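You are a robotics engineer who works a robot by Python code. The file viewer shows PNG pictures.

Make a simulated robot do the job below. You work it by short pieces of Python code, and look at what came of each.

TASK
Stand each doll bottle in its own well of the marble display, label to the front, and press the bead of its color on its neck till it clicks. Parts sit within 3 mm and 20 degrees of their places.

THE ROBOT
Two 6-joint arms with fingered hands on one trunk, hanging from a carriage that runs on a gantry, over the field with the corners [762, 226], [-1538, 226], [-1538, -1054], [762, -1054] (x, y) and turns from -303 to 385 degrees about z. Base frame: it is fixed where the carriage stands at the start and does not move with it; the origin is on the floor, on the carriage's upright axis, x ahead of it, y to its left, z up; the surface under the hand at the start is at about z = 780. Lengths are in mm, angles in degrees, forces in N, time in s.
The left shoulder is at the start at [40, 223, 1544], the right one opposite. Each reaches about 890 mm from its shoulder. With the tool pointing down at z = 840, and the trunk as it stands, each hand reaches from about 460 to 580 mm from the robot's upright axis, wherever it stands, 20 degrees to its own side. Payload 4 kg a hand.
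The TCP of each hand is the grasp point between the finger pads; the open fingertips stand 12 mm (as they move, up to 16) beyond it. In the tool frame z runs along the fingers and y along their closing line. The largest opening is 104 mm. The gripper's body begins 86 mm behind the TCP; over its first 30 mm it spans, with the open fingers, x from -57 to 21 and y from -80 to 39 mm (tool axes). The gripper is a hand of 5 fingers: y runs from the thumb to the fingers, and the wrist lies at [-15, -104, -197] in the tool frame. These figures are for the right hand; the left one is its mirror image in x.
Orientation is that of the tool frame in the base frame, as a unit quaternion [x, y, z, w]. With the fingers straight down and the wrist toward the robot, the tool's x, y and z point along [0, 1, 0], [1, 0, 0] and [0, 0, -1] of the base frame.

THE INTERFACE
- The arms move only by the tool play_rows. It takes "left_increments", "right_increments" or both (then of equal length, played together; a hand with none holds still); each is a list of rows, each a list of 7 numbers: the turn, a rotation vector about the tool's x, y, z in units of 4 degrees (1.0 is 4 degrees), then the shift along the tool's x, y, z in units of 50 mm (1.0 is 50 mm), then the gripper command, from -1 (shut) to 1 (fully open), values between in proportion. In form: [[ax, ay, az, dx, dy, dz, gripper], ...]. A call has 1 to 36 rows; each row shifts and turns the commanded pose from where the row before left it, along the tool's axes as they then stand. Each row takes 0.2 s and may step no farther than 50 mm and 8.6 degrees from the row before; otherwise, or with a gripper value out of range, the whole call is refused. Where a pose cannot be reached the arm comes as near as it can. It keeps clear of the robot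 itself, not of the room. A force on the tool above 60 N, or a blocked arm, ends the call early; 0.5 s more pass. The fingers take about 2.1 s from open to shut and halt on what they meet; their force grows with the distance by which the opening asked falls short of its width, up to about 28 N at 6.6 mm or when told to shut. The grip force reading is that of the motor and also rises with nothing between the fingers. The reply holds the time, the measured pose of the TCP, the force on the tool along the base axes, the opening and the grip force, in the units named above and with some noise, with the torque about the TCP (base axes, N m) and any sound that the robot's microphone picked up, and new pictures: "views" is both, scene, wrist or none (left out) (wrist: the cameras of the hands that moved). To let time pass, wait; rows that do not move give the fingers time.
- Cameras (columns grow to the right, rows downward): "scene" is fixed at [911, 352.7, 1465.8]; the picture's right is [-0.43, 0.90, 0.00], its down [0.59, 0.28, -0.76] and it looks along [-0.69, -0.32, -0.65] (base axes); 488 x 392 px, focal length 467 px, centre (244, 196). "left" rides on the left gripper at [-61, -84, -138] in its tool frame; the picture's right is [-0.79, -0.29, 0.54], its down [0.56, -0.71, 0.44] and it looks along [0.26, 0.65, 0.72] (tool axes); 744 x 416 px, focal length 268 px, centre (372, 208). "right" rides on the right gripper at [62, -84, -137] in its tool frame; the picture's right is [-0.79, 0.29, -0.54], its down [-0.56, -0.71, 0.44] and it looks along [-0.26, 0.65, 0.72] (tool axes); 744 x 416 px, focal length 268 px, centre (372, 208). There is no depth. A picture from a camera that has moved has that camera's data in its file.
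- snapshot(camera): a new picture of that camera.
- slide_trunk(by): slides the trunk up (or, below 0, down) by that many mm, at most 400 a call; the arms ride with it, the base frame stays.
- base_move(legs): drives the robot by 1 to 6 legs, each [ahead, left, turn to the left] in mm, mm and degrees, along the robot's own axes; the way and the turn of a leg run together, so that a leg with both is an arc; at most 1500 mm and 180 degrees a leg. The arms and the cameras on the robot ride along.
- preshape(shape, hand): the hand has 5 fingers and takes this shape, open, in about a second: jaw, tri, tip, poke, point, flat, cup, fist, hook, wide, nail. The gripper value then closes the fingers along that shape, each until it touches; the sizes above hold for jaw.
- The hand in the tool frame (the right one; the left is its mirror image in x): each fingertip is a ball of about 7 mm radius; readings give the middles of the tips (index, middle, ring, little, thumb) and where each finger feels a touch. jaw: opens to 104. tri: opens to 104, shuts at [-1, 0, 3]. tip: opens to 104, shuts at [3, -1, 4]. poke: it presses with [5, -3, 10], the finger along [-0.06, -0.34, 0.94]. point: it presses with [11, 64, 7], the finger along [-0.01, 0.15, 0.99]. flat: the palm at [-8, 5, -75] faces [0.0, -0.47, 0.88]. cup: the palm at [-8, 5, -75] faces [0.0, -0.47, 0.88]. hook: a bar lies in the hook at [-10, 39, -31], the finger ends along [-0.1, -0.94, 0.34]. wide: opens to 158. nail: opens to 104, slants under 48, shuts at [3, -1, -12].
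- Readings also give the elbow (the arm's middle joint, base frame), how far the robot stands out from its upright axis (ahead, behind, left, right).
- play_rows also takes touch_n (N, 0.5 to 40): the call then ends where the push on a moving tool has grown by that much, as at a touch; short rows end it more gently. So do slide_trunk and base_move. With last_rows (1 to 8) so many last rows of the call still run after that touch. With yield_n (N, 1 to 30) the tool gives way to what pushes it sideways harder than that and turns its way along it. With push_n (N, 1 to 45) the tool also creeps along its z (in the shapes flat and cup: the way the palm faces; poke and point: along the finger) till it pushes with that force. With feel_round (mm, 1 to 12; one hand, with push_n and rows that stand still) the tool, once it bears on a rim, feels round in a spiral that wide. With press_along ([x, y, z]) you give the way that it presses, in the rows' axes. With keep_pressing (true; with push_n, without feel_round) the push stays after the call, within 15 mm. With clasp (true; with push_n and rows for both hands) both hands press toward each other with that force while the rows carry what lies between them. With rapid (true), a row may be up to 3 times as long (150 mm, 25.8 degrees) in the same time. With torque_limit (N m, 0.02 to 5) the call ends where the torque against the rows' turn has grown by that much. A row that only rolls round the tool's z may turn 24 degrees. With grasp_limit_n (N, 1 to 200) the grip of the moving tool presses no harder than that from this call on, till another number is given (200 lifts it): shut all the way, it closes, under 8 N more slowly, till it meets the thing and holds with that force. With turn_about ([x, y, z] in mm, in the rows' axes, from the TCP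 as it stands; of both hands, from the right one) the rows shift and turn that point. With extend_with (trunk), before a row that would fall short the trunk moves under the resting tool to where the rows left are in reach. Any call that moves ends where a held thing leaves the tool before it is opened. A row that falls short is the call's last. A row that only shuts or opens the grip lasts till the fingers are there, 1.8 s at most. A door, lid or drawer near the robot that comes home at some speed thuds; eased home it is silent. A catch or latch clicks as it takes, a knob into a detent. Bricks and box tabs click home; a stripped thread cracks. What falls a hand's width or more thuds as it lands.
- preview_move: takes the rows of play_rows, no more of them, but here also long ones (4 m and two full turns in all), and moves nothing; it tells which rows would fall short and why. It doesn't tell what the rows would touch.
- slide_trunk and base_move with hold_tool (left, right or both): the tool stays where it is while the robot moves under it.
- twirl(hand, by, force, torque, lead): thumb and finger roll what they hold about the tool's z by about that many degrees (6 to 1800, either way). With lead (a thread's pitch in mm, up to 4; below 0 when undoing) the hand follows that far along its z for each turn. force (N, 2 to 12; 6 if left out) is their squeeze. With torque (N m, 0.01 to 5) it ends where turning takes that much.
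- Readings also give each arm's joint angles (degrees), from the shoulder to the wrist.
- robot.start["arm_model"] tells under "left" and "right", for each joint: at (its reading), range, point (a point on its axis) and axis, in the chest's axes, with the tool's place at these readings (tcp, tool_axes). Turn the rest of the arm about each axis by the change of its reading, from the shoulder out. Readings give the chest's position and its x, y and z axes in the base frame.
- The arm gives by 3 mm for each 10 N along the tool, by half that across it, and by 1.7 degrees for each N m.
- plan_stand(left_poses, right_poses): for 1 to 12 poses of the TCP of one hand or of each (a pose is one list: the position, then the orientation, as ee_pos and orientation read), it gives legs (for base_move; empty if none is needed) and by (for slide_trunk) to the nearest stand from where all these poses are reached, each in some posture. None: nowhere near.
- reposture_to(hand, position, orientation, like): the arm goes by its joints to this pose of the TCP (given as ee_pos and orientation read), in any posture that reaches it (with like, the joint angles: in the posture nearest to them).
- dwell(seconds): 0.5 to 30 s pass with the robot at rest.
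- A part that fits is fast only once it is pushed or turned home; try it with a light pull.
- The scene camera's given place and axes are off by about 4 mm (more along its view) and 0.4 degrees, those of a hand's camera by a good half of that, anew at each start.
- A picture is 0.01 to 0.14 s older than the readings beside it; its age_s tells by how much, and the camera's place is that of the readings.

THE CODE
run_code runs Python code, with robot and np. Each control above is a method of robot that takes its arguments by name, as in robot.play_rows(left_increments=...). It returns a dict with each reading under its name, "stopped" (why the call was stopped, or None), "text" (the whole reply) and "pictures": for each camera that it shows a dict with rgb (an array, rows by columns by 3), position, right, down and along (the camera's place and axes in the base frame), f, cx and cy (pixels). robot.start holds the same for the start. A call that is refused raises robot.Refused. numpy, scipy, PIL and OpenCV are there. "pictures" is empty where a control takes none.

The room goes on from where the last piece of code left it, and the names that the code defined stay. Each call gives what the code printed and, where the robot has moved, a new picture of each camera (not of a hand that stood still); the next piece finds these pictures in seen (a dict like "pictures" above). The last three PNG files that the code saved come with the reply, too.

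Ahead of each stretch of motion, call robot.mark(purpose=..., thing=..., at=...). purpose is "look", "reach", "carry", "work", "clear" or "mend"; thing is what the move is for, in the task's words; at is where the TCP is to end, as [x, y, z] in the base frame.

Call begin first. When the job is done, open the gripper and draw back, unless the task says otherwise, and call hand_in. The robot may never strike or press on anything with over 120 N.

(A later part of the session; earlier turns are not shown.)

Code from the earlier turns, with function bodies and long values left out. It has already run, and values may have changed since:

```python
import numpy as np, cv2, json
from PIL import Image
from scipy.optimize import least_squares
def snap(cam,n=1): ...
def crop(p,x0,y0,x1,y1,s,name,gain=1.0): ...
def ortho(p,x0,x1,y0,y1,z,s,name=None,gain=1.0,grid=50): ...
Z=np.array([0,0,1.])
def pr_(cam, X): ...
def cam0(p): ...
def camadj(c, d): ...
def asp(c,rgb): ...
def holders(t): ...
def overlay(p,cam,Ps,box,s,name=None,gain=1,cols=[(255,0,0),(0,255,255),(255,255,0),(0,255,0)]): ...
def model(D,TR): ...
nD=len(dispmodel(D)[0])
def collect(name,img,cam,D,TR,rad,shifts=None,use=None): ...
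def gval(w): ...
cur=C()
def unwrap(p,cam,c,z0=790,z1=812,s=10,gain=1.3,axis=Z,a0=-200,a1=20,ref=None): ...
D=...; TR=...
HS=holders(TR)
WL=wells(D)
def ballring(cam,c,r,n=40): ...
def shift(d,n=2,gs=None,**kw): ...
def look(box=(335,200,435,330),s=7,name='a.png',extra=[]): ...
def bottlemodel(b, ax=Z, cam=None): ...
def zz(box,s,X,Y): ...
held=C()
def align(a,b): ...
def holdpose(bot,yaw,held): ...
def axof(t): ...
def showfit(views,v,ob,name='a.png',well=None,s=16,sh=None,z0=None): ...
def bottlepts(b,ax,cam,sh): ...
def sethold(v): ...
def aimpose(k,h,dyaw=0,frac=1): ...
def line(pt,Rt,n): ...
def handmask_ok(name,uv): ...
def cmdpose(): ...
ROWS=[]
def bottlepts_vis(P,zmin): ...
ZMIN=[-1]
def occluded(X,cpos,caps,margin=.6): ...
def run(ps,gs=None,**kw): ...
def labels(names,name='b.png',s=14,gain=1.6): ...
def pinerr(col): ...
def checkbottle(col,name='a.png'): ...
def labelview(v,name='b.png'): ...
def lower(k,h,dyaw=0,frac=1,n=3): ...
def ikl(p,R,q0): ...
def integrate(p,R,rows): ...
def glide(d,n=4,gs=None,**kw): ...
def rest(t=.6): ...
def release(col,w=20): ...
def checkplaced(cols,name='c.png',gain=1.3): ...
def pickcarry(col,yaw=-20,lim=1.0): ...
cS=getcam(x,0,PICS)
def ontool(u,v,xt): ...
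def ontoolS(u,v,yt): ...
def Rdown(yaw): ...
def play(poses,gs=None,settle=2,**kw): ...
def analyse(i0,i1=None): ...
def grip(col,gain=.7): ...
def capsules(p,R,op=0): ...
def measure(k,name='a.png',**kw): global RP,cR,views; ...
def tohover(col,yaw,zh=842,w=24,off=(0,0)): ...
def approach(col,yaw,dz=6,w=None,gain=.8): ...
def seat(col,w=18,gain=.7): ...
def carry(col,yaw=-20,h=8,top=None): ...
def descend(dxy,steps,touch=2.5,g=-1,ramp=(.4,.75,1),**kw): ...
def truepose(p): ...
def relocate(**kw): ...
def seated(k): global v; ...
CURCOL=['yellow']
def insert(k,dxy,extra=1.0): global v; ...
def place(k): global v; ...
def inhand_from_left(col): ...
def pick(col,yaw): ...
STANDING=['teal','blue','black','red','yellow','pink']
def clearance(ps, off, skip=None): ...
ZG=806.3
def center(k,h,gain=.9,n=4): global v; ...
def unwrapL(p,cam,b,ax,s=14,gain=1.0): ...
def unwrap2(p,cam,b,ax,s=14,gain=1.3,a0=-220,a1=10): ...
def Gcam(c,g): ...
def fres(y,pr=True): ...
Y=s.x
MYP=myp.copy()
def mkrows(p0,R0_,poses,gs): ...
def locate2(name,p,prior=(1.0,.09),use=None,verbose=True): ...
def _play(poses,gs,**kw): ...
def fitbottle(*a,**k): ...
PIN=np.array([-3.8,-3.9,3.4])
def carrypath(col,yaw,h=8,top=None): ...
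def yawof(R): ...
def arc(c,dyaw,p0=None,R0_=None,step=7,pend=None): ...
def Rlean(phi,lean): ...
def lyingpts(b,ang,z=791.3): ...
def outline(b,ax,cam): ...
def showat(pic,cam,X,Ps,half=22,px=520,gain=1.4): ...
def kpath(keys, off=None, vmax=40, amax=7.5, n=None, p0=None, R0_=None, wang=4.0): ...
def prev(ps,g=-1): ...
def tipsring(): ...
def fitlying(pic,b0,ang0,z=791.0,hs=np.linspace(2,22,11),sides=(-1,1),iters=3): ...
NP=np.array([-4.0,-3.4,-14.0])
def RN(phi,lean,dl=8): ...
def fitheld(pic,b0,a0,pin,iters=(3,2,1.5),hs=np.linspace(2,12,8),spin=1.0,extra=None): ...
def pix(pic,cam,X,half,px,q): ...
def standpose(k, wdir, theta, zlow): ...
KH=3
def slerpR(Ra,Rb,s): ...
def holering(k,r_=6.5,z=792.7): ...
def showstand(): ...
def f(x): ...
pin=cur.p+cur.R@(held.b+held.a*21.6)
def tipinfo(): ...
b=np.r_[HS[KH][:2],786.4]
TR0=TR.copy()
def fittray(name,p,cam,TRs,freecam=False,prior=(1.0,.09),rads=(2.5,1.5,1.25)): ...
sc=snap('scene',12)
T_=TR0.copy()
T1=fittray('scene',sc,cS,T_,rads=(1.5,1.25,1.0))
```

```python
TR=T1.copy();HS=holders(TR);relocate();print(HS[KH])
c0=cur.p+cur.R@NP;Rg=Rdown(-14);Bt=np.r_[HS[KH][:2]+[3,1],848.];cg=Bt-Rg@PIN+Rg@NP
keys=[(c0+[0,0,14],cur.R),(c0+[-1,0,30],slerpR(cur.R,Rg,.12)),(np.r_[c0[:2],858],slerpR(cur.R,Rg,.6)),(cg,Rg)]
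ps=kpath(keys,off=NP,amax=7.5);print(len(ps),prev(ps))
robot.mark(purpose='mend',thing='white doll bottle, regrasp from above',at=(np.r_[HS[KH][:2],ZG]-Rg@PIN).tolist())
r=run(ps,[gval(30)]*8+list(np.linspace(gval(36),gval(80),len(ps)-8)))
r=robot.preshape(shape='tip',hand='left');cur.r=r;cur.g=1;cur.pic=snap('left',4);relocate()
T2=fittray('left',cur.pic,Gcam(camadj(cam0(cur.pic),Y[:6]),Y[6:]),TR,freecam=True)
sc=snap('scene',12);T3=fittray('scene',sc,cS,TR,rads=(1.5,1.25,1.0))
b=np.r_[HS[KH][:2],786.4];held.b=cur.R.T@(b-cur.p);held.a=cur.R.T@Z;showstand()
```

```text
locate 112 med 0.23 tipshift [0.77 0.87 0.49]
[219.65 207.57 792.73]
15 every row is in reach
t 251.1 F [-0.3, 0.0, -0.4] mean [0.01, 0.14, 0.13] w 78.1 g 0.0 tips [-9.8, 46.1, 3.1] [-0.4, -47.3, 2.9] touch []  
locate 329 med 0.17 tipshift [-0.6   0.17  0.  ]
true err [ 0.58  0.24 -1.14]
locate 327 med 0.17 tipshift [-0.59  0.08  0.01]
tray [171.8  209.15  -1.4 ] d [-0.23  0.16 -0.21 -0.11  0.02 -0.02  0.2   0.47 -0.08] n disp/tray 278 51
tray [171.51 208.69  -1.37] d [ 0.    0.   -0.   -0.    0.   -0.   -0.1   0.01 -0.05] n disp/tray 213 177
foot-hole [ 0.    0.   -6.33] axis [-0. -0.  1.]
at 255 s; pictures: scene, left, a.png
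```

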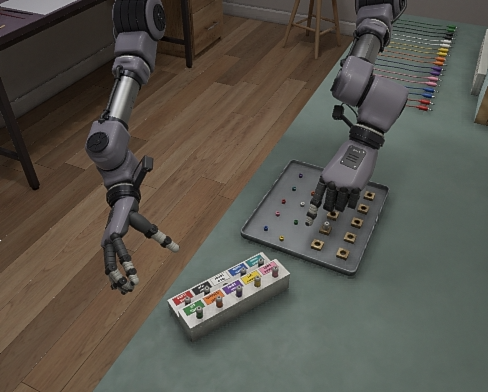

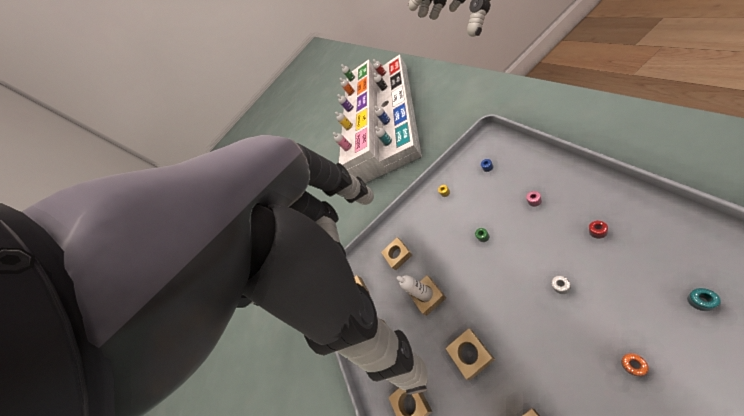

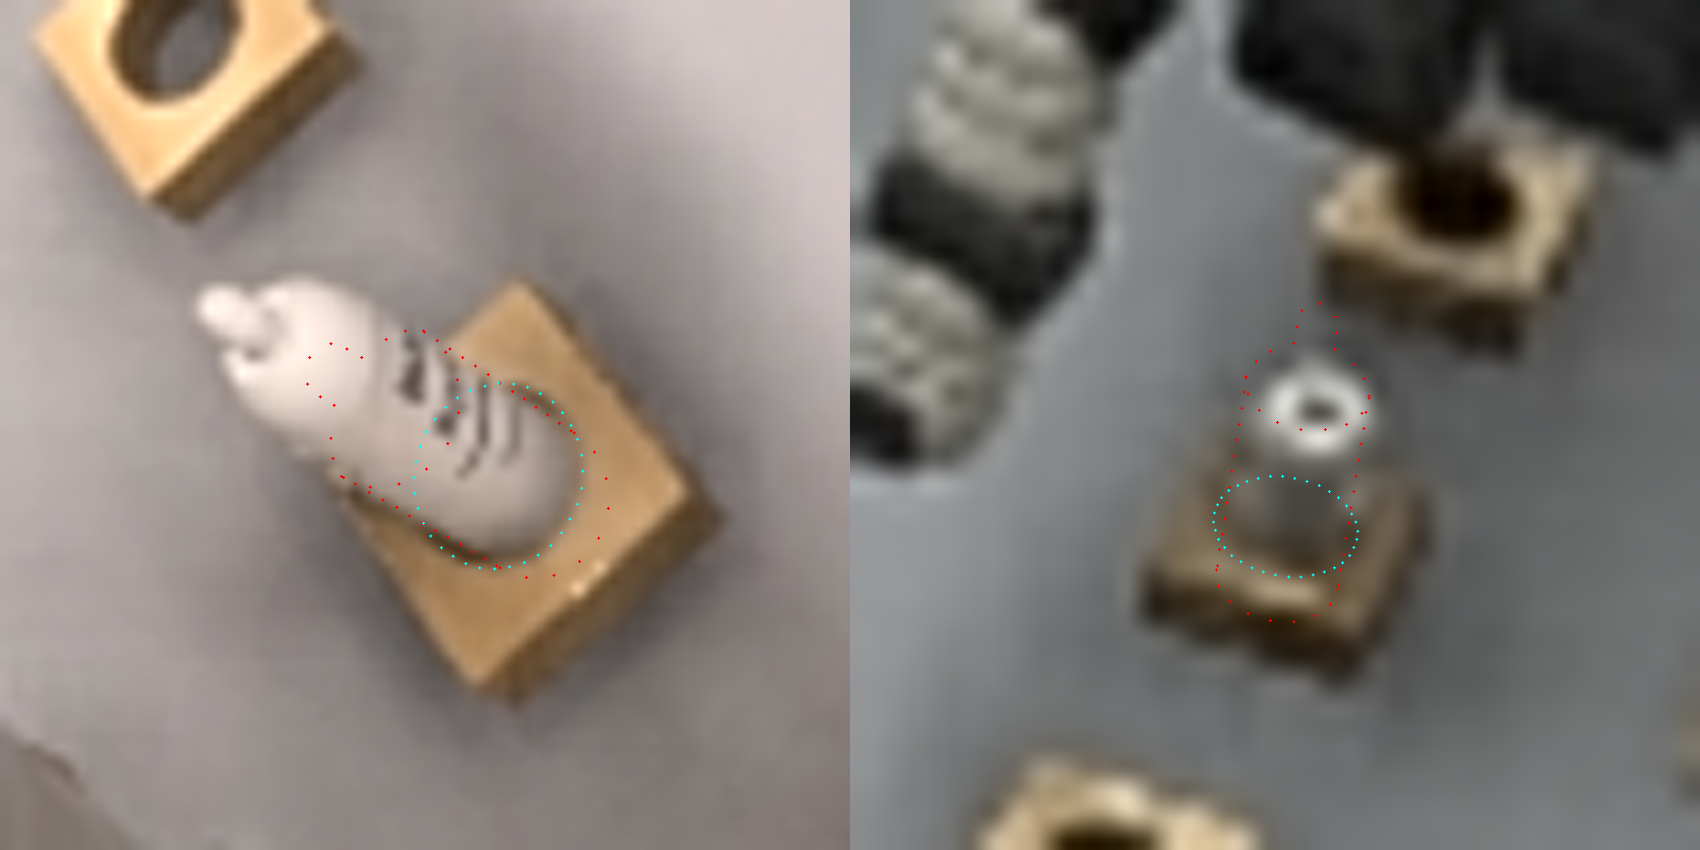

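```python
TR[:3]=(T2[:3]+T3[:3])/2;HS=holders(TR);relocate();LE=cur.pic
LOW=[R_['pic'] for R_ in ROWS if abs(R_['r']['clock']-247.4)<.1][0];locate2('left',LOW)
X=np.r_[HS[KH][:2],803]
CURCOL[0]='white';ZMIN[0]=793.5
a0=axof([19,4]);b0=np.r_[HS[KH][:2]+[-1.7,-.4],788.2]
ims=[showat(p_,p_['cam'],X,[outline(b0,a0,p_['cam'])],half=24,px=800,gain=1.3) for p_ in (LE,LOW)]
Image.fromarray(np.hstack(ims)).save('a.png')
```

```text
locate 330 med 0.17 tipshift [-0.55  0.26  0.05]
locate 112 med 0.22 tipshift [0.84 1.06 0.49]
at 255 s; pictures: a.png
```

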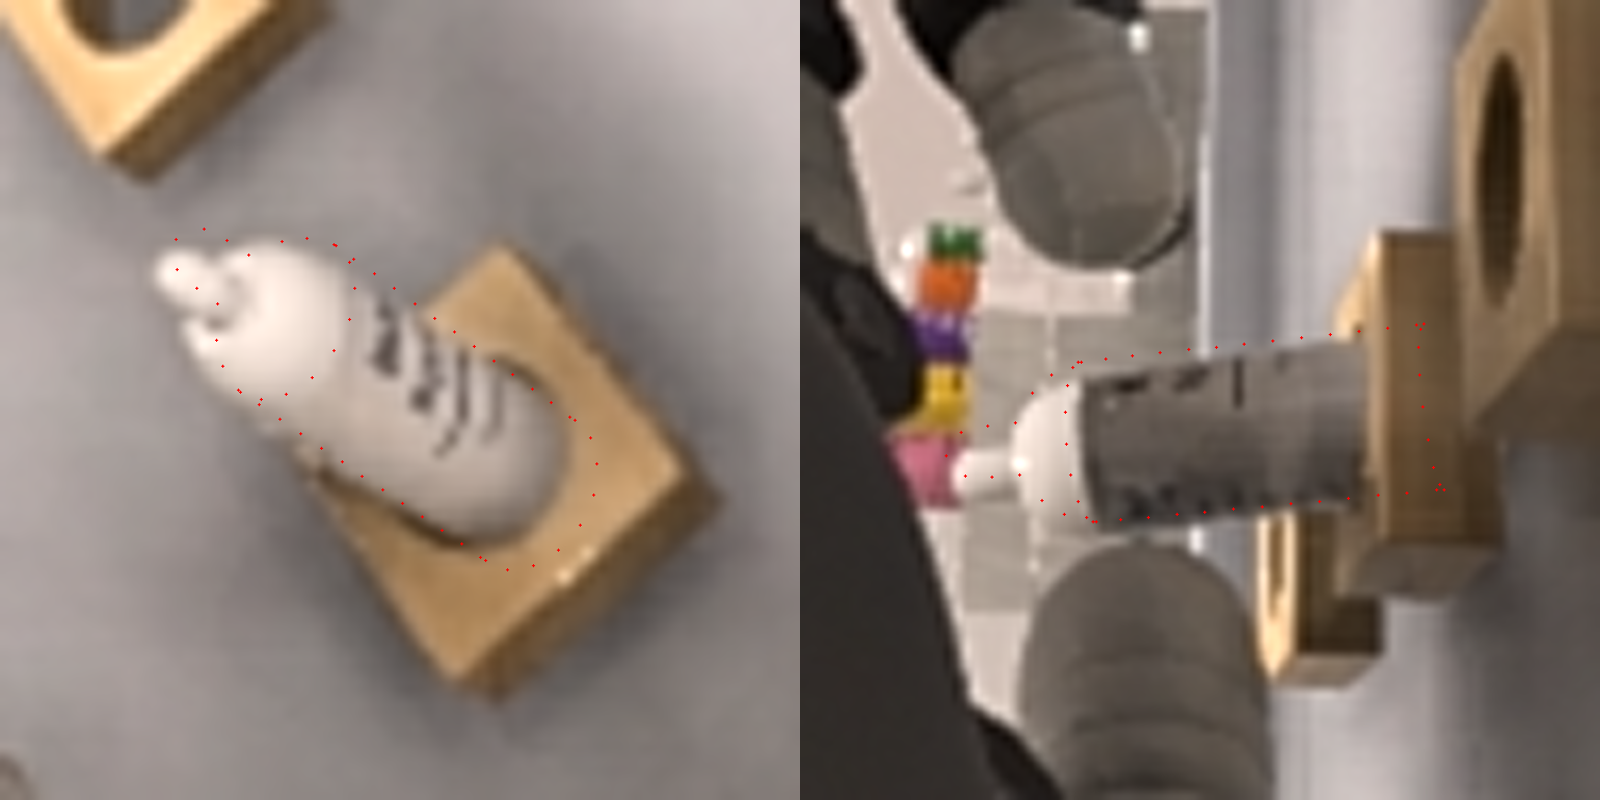

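```python
a0=axof([20,7]);b0=np.r_[HS[KH][:2]+[-1.2,-.2],788.2]
vw=[(LE,LE['cam']),(LOW,LOW['cam'])]
vW,ob,sh=fitbottle(vw,b0,a0,[],sig=(1,1,1,4,4),rads=(2.5,1.5,1.25))
bL,aL=vW[:3],axof(vW[3:5])
ims=[showat(p_,p_['cam'],X,[outline(bL,aL,p_['cam'])],half=24,px=650,gain=1.3) for p_ in (LE,LOW)]+[showat(sc,cS,X,[outline(bL,aL,cS)],half=30,px=650,gain=1.3)]
Image.fromarray(np.hstack(ims)).save('a.png')
Image.fromarray(np.hstack([unwrap2(LE,LE['cam'],bL,aL,16,1.3,a0=-260,a1=-60),unwrap2(LOW,LOW['cam'],bL,aL,16,2.2,a0=-260,a1=-60)])).save('b.png')
```

```text
bottle [217.47 207.42 787.32  19.97   7.18] sd [0.46 0.27 0.12 1.04 0.62] n [33, 34]
at 255 s; pictures: a.png, b.png
```

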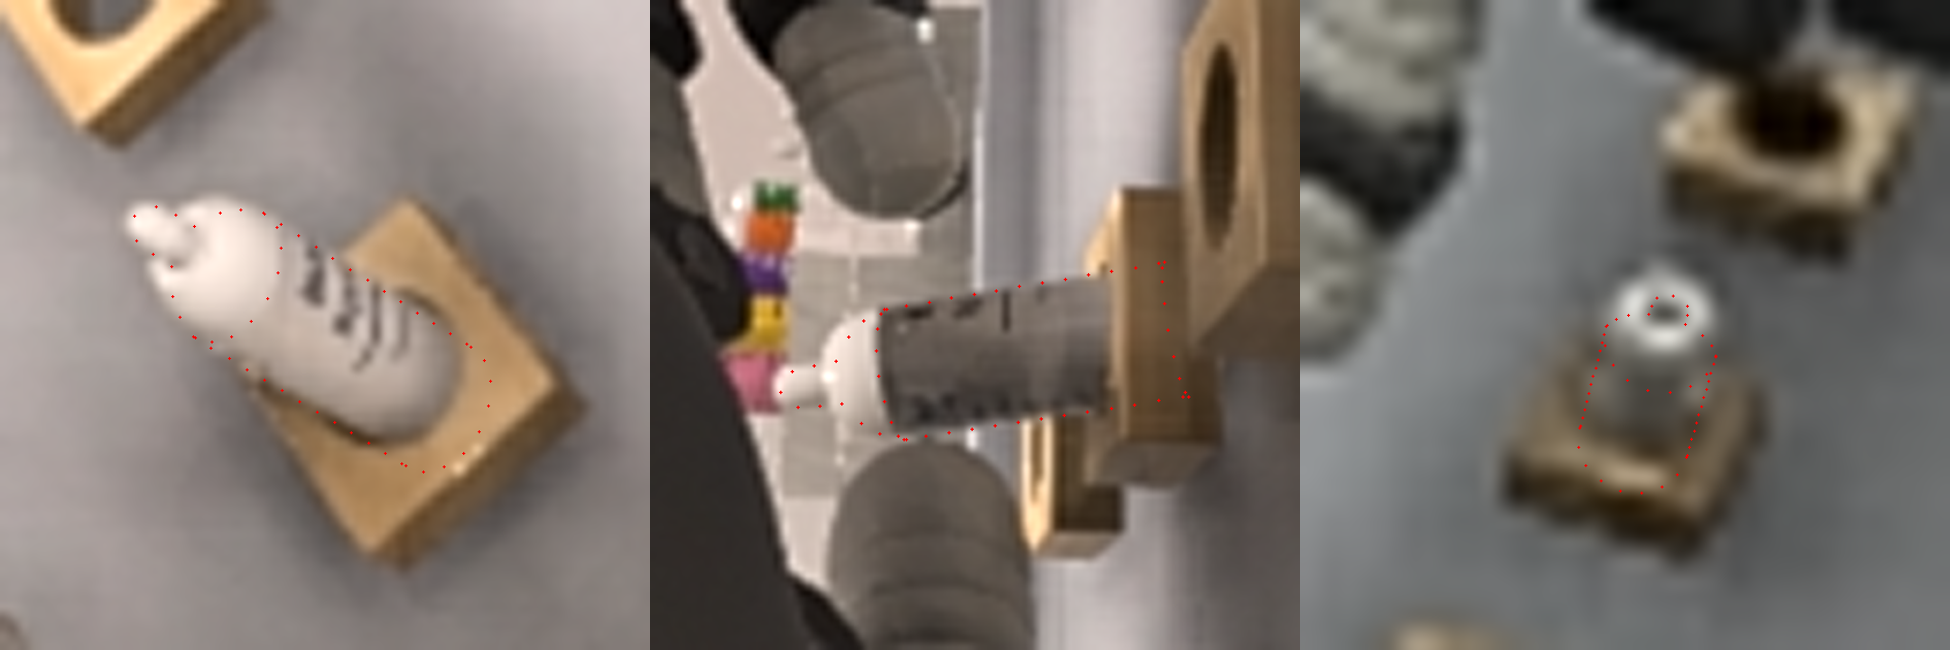

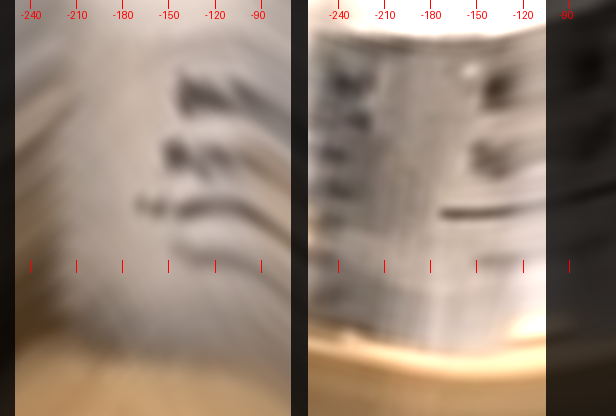

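```python
Rg=align(Z,aL)@Rdown(-12.5);XP=bL+aL*20.3
ps=kpath([(XP+aL*28,Rg),(XP+aL*15,Rg)],n=10);print(prev(ps),cur.p+cur.R@PIN)
r=run(ps,gval(19));tipinfo()
X=XP
vw=[(cur.pic,cur.cam),(LE,LE['cam']),(LOW,LOW['cam'])]
Image.fromarray(showat(cur.pic,cur.cam,XP+aL*5,[outline(bL,aL,cur.cam),tipsring()],half=30,px=900,gain=1.3)).save('a.png')
print('pinch err (tool)',cur.R.T@(XP-(cur.p+cur.R@PIN)))
```

```text
every row is in reach [223.19 209.01 846.89]
t 259.6 F [0.1, -0.3, -0.2] mean [0.21, 0.62, -0.21] w 19.6 g 0.2 tips [-7.0, 15.9, 4.3] [0.5, -16.7, 2.8] touch []  
locate 259 med 0.13 tipshift [-0.29  1.07  0.63]
true err [-1.04 -0.77 -1.65]
index [-7.0, 15.9, 4.3] [244.1 203.6 815.2]
thumb [0.5, -16.7, 2.8] [215.2 218.6 823. ]
pinch err (tool) [ 0.62 -0.58 13.02]
at 260 s; pictures: scene, left, a.png
```

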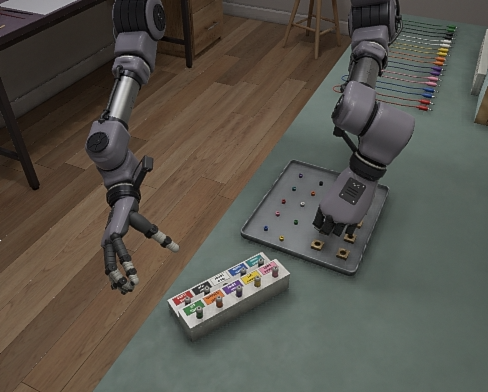

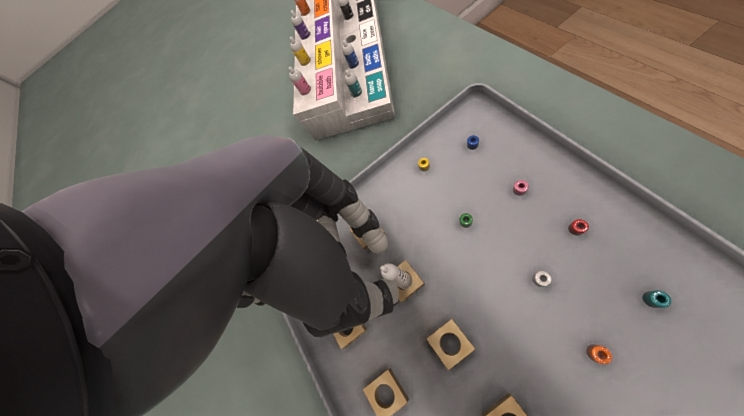

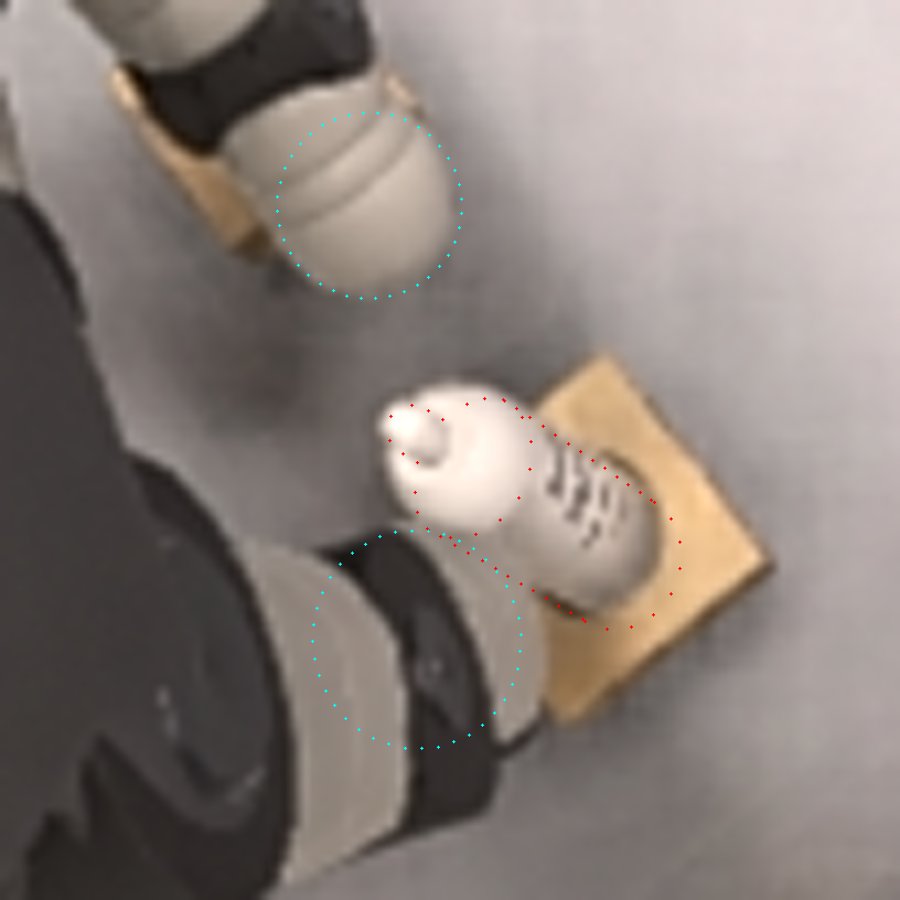

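```python
d=XP-(cur.p+cur.R@PIN);p0=cur.p.copy();lat=d-aL*(d@aL)
ps=[(p0+lat*.8*min(1,f_*2.2)+aL*(d@aL)*f_,cur.R) for f_ in (.2,.45,.68,.85,.95,1)]
r=play(ps,cur.g,touch_n=2.5);relocate();tipinfo()
print('pinch err (tool)',cur.R.T@(XP-(cur.p+cur.R@PIN)))
Image.fromarray(showat(cur.pic,cur.cam,XP,[outline(bL,aL,cur.cam),tipsring()],half=30,px=900,gain=1.3)).save('a.png')
```

```text
t 261.0 F [0.3, 0.3, -0.5] mean None w 19.6 g 0.0 tips [-7.0, 15.9, 4.3] [0.5, -16.7, 2.8] touch []  
locate 233 med 0.14 tipshift [-1.29  0.61  0.89]
index [-7.0, 15.9, 4.3] [239.4 202.9 805.4]
thumb [0.5, -16.7, 2.8] [210.6 217.9 813.2]
pinch err (tool) [0.32 1.24 2.33]
at 261 s; pictures: scene, left, a.png
```

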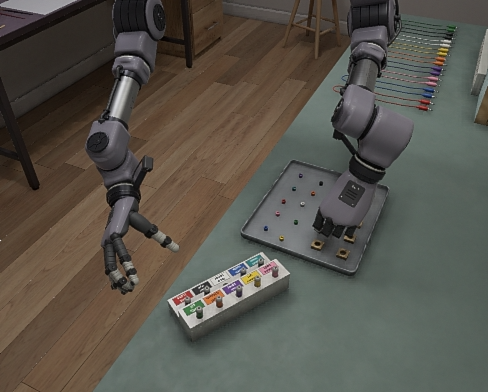

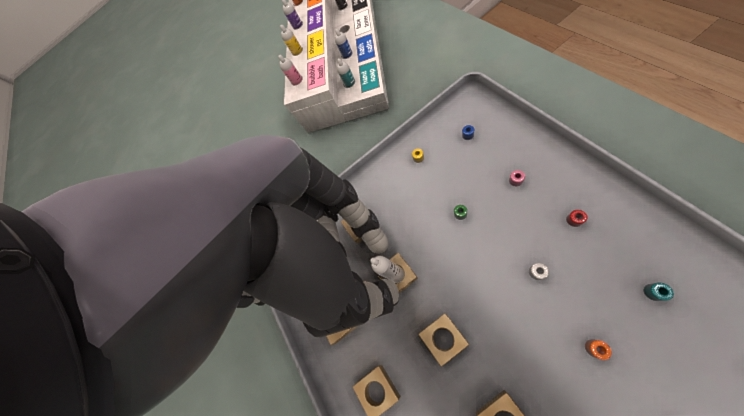

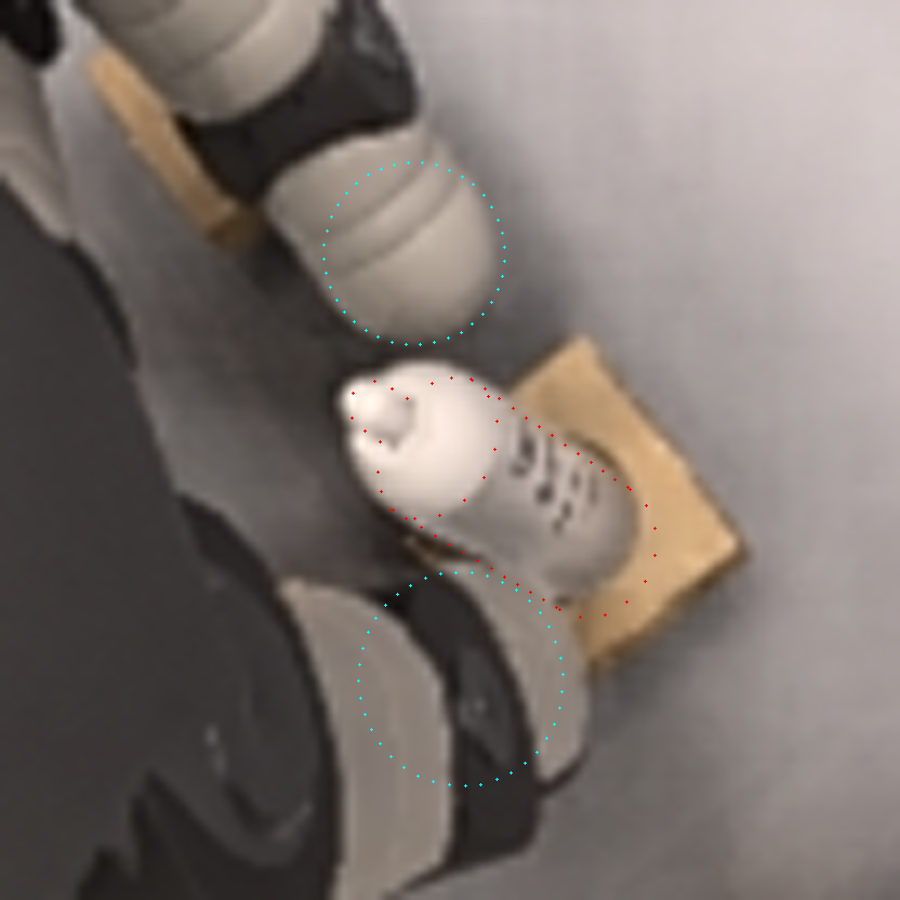

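```python
d=XP-(cur.p+cur.R@PIN)+cur.R@[.3,0,0];p0=cur.p.copy()
r=play([(p0+d*.85*f_,cur.R) for f_ in (.45,.8,1,1)],cur.g,touch_n=2.5);relocate()
e=cur.R.T@(XP-(cur.p+cur.R@PIN));print('pinch err (tool)',e)
if -1.6<e[0]<1.2 and abs(e[1])<2 and -2<e[2]<1.3:
    r=shift([0,0,0],1,-1,grasp_limit_n=5);tipinfo()
    held.b=cur.R.T@(bL-cur.p);held.a=cur.R.T@aL;print(held.b,held.a)
Image.fromarray(showat(cur.pic,cur.cam,XP,[outline(bL,aL,cur.cam),tipsring()],half=30,px=900,gain=1.3)).save('a.png')
```

```text
t 262.0 F [0.2, 0.1, 0.5] mean None w 19.6 g 0.1 tips [-7.0, 15.9, 4.3] [0.5, -16.7, 2.8] touch []  
locate 223 med 0.14 tipshift [-0.97  0.37  1.08]
pinch err (tool) [-0.84 -0.35  0.11]
t 263.1 F [0.4, -0.4, 0.4] mean [0.11, 0.1, -0.08] w 6.3 g 4.5 tips [-5.0, 8.5, 3.8] [-0.7, -11.1, 3.6] touch [[-5.9, 4.3, 4.4], [-3.0, -5.2, 3.0]]  
locate 229 med 0.15 tipshift [-0.74  0.34  1.28]
moved [0.16 0.   0.32] asked [0 0 0]
index [-5.0, 8.5, 3.8] [234.2 207.1 804.9]
thumb [-0.7, -11.1, 3.6] [216.6 215.8 809. ]
touch0 [-5.9, 4.3, 4.4] [230.  207.1 805.5]
touch4 [-3.0, -5.2, 3.0] [221.9 212.3 808.5]
[-4.58 -5.72 24.11] [-0.    0.07 -1.  ]
at 263 s; pictures: scene, left, a.png
```

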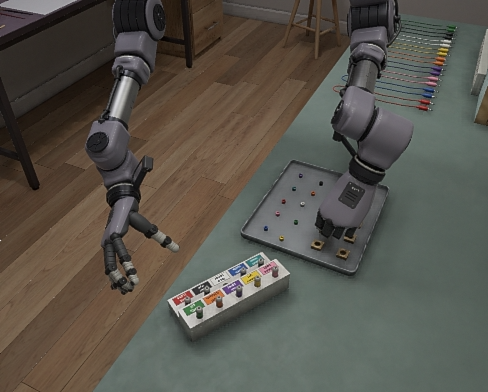

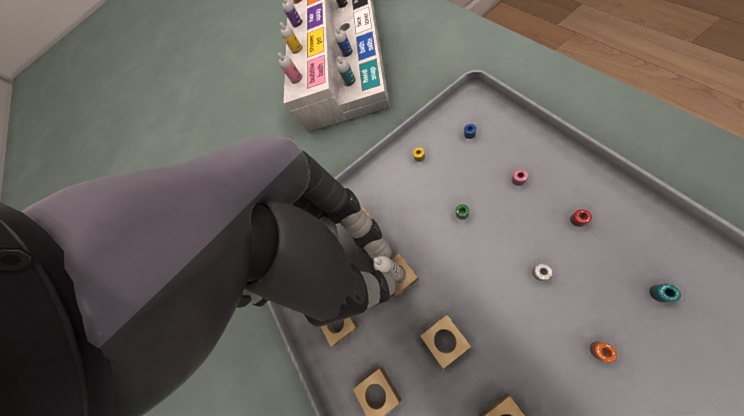

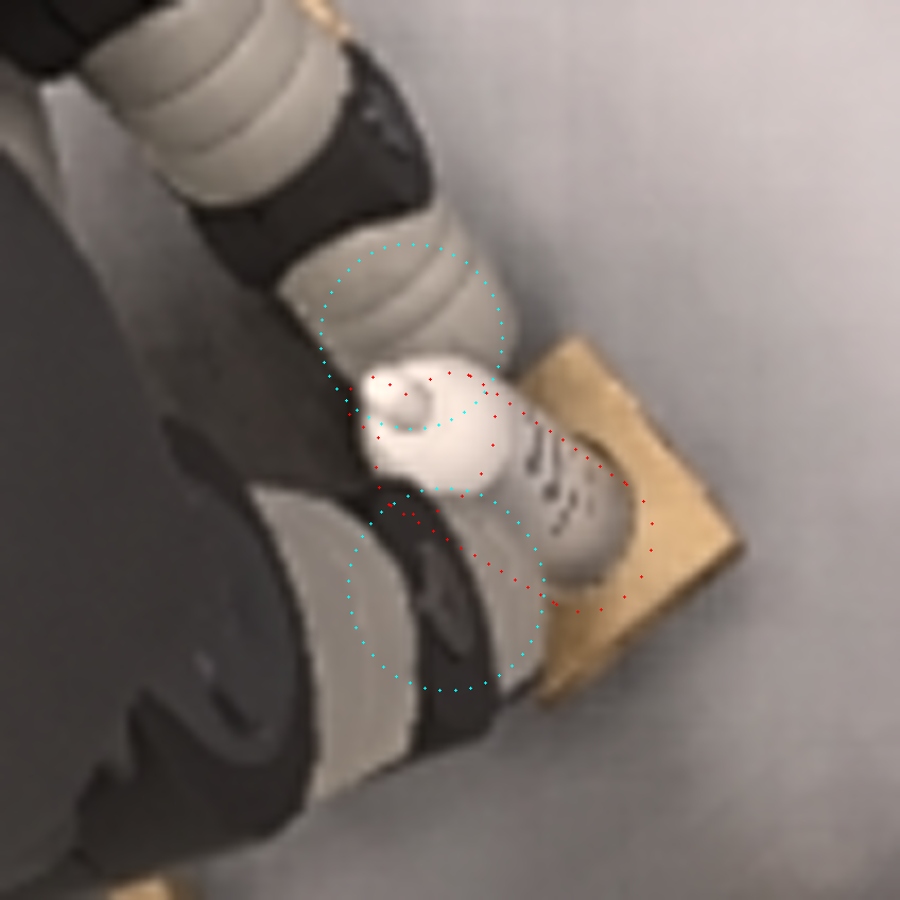

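```python
Rv=Rdown(-13);b0=cur.p+cur.R@held.b
keys=[(b0+aL*4,cur.R),(np.r_[HS[KH][:2]+[.5,.3],796.5],slerpR(cur.R,Rv,.35)),(np.r_[HS[KH][:2],801],Rv)]
ps=kpath(keys,off=held.b,n=9);print(prev(ps))
r=run(ps,-1);tipinfo()
b=cur.p+cur.R@held.b;a=cur.R@held.a
Image.fromarray(showat(cur.pic,cur.cam,b+a*20,[outline(b,a,cur.cam),tipsring()],half=30,px=900,gain=1.3)).save('a.png')
```

```text
every row is in reach
t 265.5 F [-0.2, 0.1, 0.6] mean [0.83, -0.09, -0.03] w 2.0 g 4.7 tips [-5.9, 8.0, 4.3] [1.9, -11.2, 2.5] touch [[-5.4, 4.4, 4.0], [-2.7, -6.7, 3.6]]  
locate 341 med 0.16 tipshift [-0.26 -0.09 -0.45]
true err [-0.15 -0.6  -0.17]
index [-5.9, 8.0, 4.3] [228.7 203.6 822.4]
thumb [1.9, -11.2, 2.5] [211.7 215.5 822.8]
touch0 [-5.4, 4.4, 4.0] [225.3 204.9 822.4]
touch4 [-2.7, -6.7, 3.6] [215.1 210.  822. ]
at 266 s; pictures: scene, left, a.png
```

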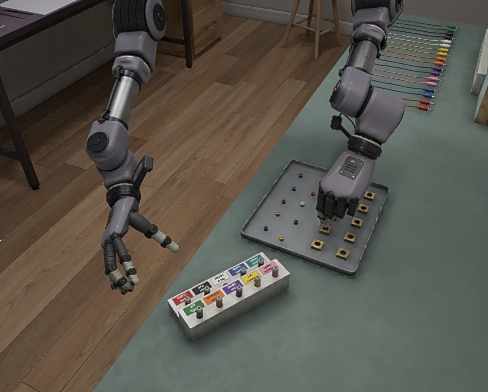

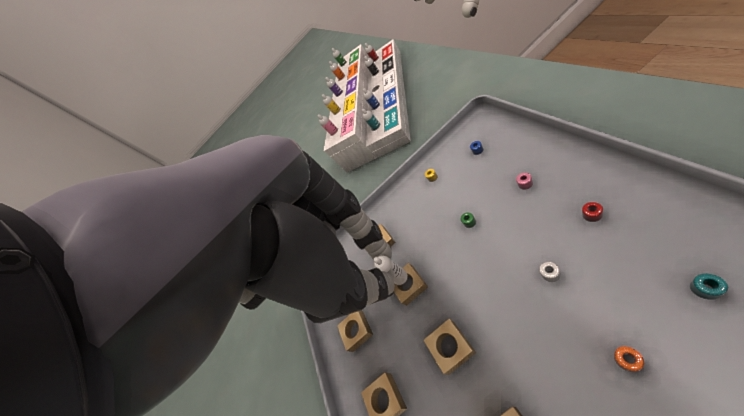

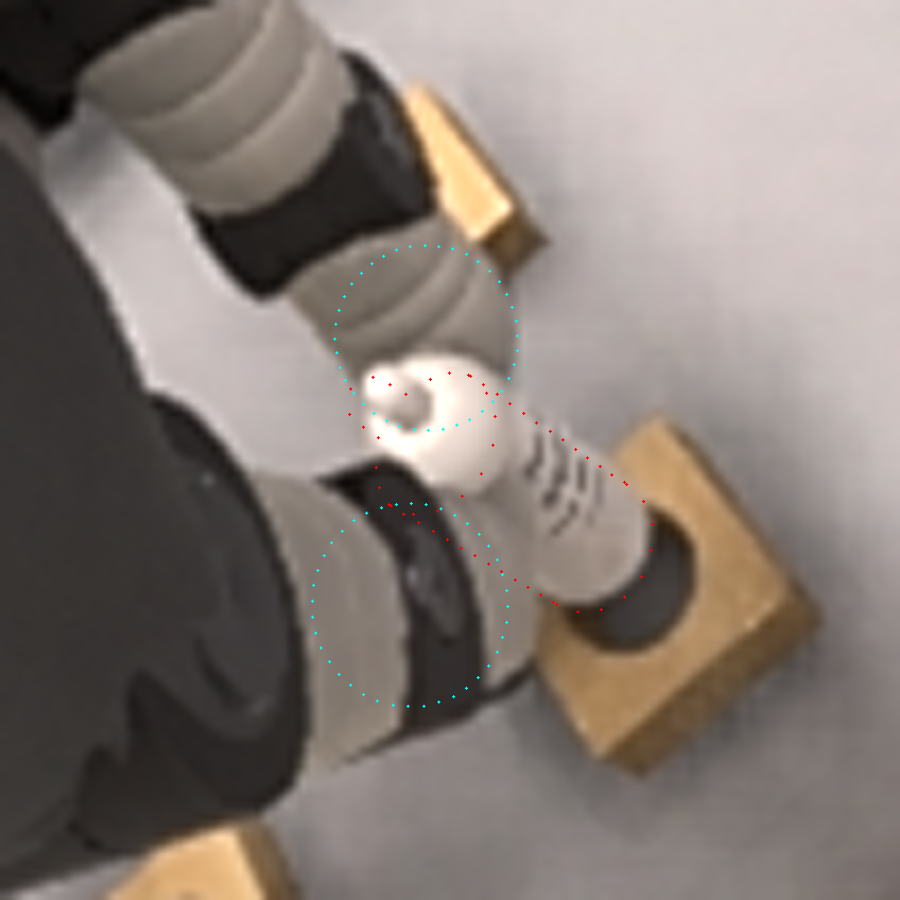

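```python
LF=cur.pic
r=rest(1.2);print(r['left_grip_width'],r['left_grasp_force']);tipinfo()
Image.fromarray(np.hstack([crop(p_,345,225,425,315,9,None,1.2) for p_ in (LF,cur.pic)])).save('a.png')
```

```text
locate 341 med 0.16 tipshift [-0.27 -0.1  -0.5 ]
t 266.7 drift [-0.24  0.07 -0.16] meanF [0.2, 0.24, -0.15] [-24.6, 14.3, 0.0, 105.6, 32.0, -42.5, -28.3]
2.0 5.1
index [-5.9, 8.0, 4.3] [228.5 203.6 822.2]
thumb [1.9, -11.2, 2.5] [211.4 215.5 822.6]
touch0 [-6.3, 4.3, 4.1] [224.8 204.1 822.2]
touch4 [-3.4, -6.6, 4.5] [214.8 209.3 821. ]
at 267 s; pictures: scene, a.png
```

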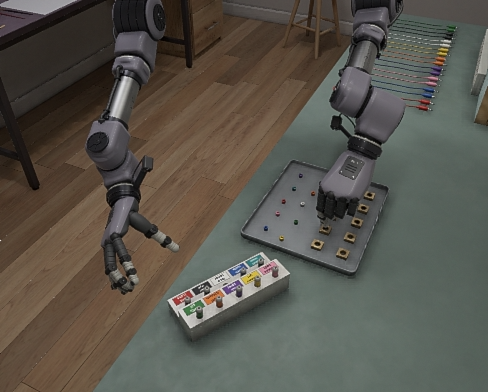

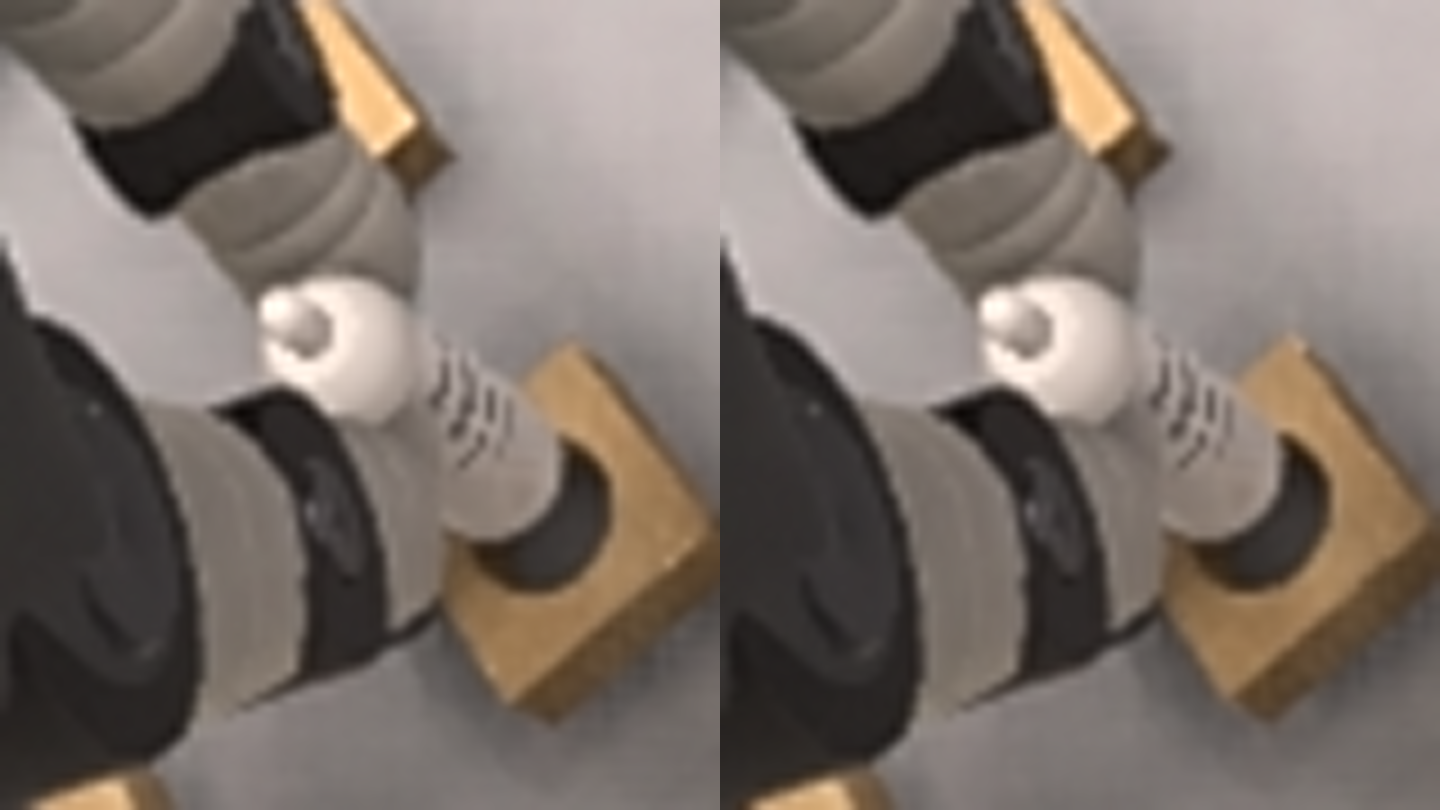

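```python
held.b=held.b+[-.3,1.0,0];held.a=np.array([-.04,.08,-1]);held.a/=np.linalg.norm(held.a)
k=2;pt,Rt=holdpose(WL[k]+[0,0,8.5],-23,held);b0=cur.p+cur.R@held.b;bt=pt+Rt@held.b;dirn=(bt-b0)*[1,1,0];L_=np.linalg.norm(dirn);dirn/=L_
zt=lambda P,z:np.r_[P[:2],z]
keys=[(zt(b0+dirn*8,816),slerpR(cur.R,Rt,.1)),(zt(b0+dirn*70,840),slerpR(cur.R,Rt,.6)),(zt(b0+dirn*150,850),Rt),(zt(bt-dirn*28,848),Rt),(zt(bt-dirn*5,836),Rt),(bt+[0,0,9],Rt),(bt,Rt)]
ps=kpath(keys,off=held.b,vmax=32);print(len(ps),prev(ps),'clearance',clearance(ps,held.b))
assert clearance(ps,held.b)>4
robot.mark(purpose='carry',thing='white doll bottle to its well',at=(pt-[0,0,17.5]).tolist())
r=run(ps,-1);CURCOL[0]='white';ZMIN[0]=WL[k][2];v=measure(k);labelview(v)
```

```text
14 every row is in reach clearance 15.418584148126001
t 270.0 F [0.5, -0.1, 0.8] mean [-0.12, -0.15, 0.07] w 2.7 g 4.8 tips [-6.2, 9.4, 5.5] [-0.3, -9.8, 3.6] touch [[-5.6, 4.0, 3.5], [-3.0, -5.8, 3.9]]  
locate 129 med 0.21 tipshift [0.64 0.4  0.54]
true err [ 0.37  0.39 -0.89]
bottle [444.04  95.   810.87  -1.65  -0.35] sd [0.09 0.17 0.08 0.24 0.37] n [61, 36]
foot - well [-0.01  0.45  7.61] tilt [-1.65 -0.35]
in hand: bottom [-5.03 -5.13 24.06] tilt [-3.09  3.23] at h21 [-6.16 -3.95  3.13]
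at 270 s; pictures: scene, left, a.png, b.png
```

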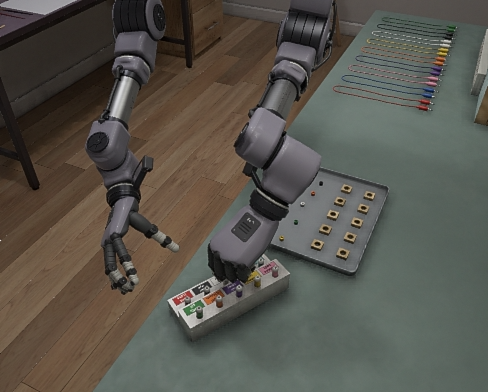

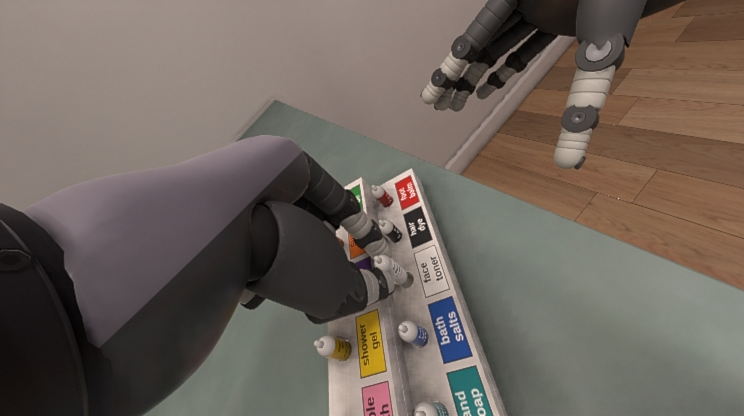

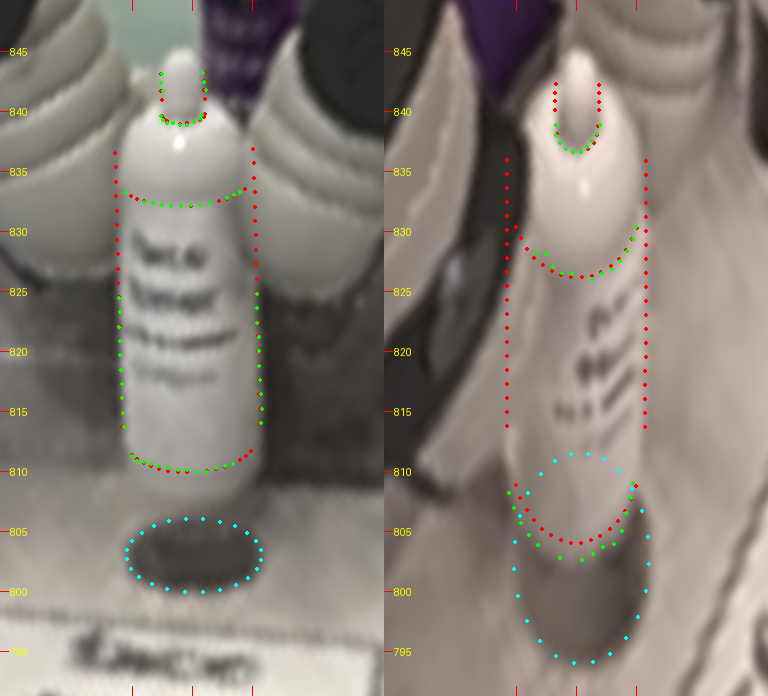

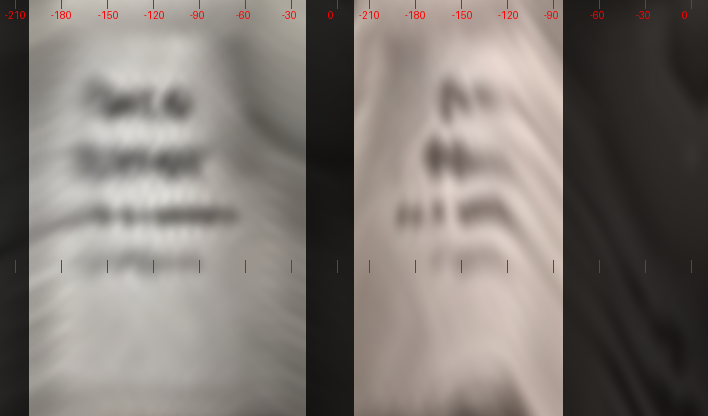

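```python
e=WL[k][:2]-v[:2];b0=v[:3].copy()
r=descend(e*.6,[1.2,1.6,1.3,.8,.4],touch=2.5);v=measure(k);print('foot moved',v[:3]-b0)
e=WL[k][:2]-v[:2];ok=False
if np.linalg.norm(e)<=.9:
    ok=insert(k,e*.65);print(ok,v-np.r_[WL[k],0,0])
```

```text
t 271.2 F [0.1, 0.1, -0.6] mean None w 1.8 g 5.2 tips [-6.2, 9.4, 5.5] [-0.3, -11.7, 2.9] touch [[-5.8, 3.7, 5.4], [-3.1, -6.1, 4.4]]  
locate 126 med 0.19 tipshift [0.72 1.19 1.23]
moved [ 0.74  0.37 -4.56]
bottle [444.1   93.77 806.04  -1.14   2.37] sd [0.1  0.21 0.09 0.27 0.45] n [48, 31]
foot - well [ 0.05 -0.78  2.77] tilt [-1.14  2.37]
in hand: bottom [-6.77 -5.18 24.39] tilt [-0.35  2.69] at h21 [-6.9  -4.19  3.42]
foot moved [ 0.06 -1.24 -4.84]
t 274.0 F [-0.2, -0.2, 1.2] mean None w 2.4 g 4.9 tips [-6.2, 9.4, 5.5] [0.3, -10.3, 4.1] touch [[-6.3, 4.4, 4.2], [-3.0, -6.0, 3.3]] STOP:stopped in row 12 (left hand): the force on the tool changed by as much as was asked; the commanded pose now lies on the row's line, as far along as the tool got 
locate 113 med 0.2 tipshift [-1.16  0.29  0.23]
moved [  0.47  -0.62 -12.24]
bottle [444.22  94.5  794.38   0.11   0.07] sd [0.22 0.28 0.11 0.46 0.6 ] n [29, 21]
foot - well [ 0.17 -0.05 -8.88] tilt [0.11 0.07] hand says [ 0.5  -1.42 -9.46]
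True [ 0.17 -0.05 -8.88  0.11  0.07]
at 274 s; pictures: scene, left, a.png
```

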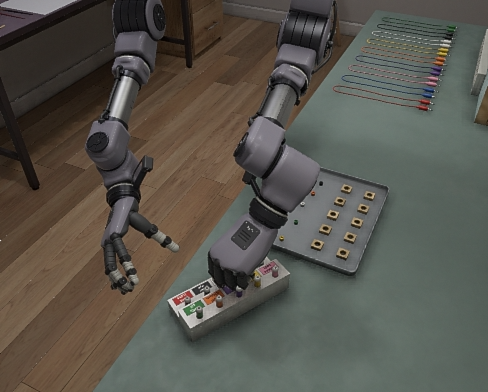

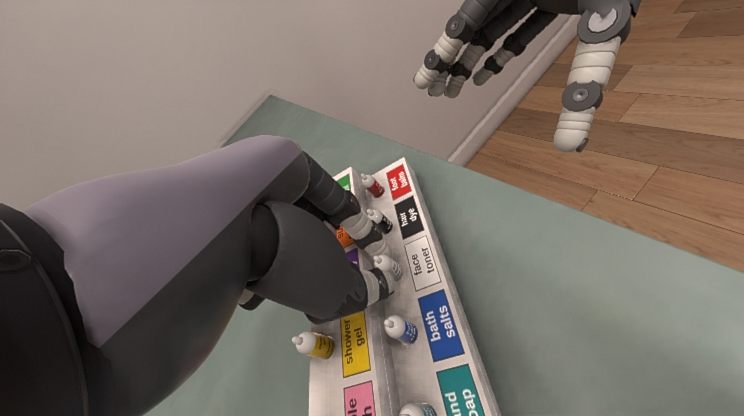

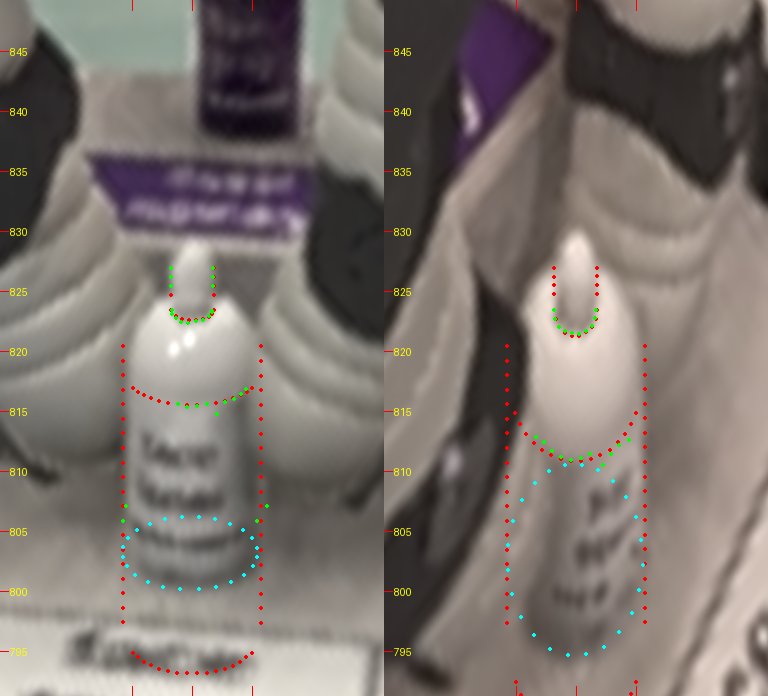

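```python
release('white',20);STANDING.append('white')
checkplaced(['white','blue','black'])
TP=[R_['pic'] for R_ in ROWS if 259<R_['r']['clock']<267]+[LE]
for p_ in TP: print(p_['cam'][0])
ims=[ortho(asp(p_['cam'],p_['rgb']),55,305,80,175,791.5,6,None,1.3,True) if False else None for p_ in TP[:1]]
```

```text
t 275.5 F [0.7, 0.1, -0.2] mean [-0.15, -0.18, 0.2] w 22.9 g 0.3 tips [-6.5, 17.3, 3.8] [0.7, -18.6, 1.9] touch []  
locate 112 med 0.16 tipshift [-1.13  0.3   0.21]
moved [ 0.18  0.22 -0.18] asked [0 0 0]
white foot - well [ 0.28 -0.11 -8.9 ] tilt [ 0.11 -0.06]
blue foot - well [ 0.06 -0.01 -9.09] tilt [ 0.31 -0.58]
black foot - well [-0.04  0.04 -9.11] tilt [-0.7  -0.14]
[179.98 192.53 984.57]
[175.25 191.93 974.76]
[176.35 192.43 972.05]
[176.45 192.38 972.34]
[117.9  171.93 957.57]
[117.84 172.05 957.57]
[120.77 173.05 982.65]
at 276 s; pictures: scene, left, c.png
```

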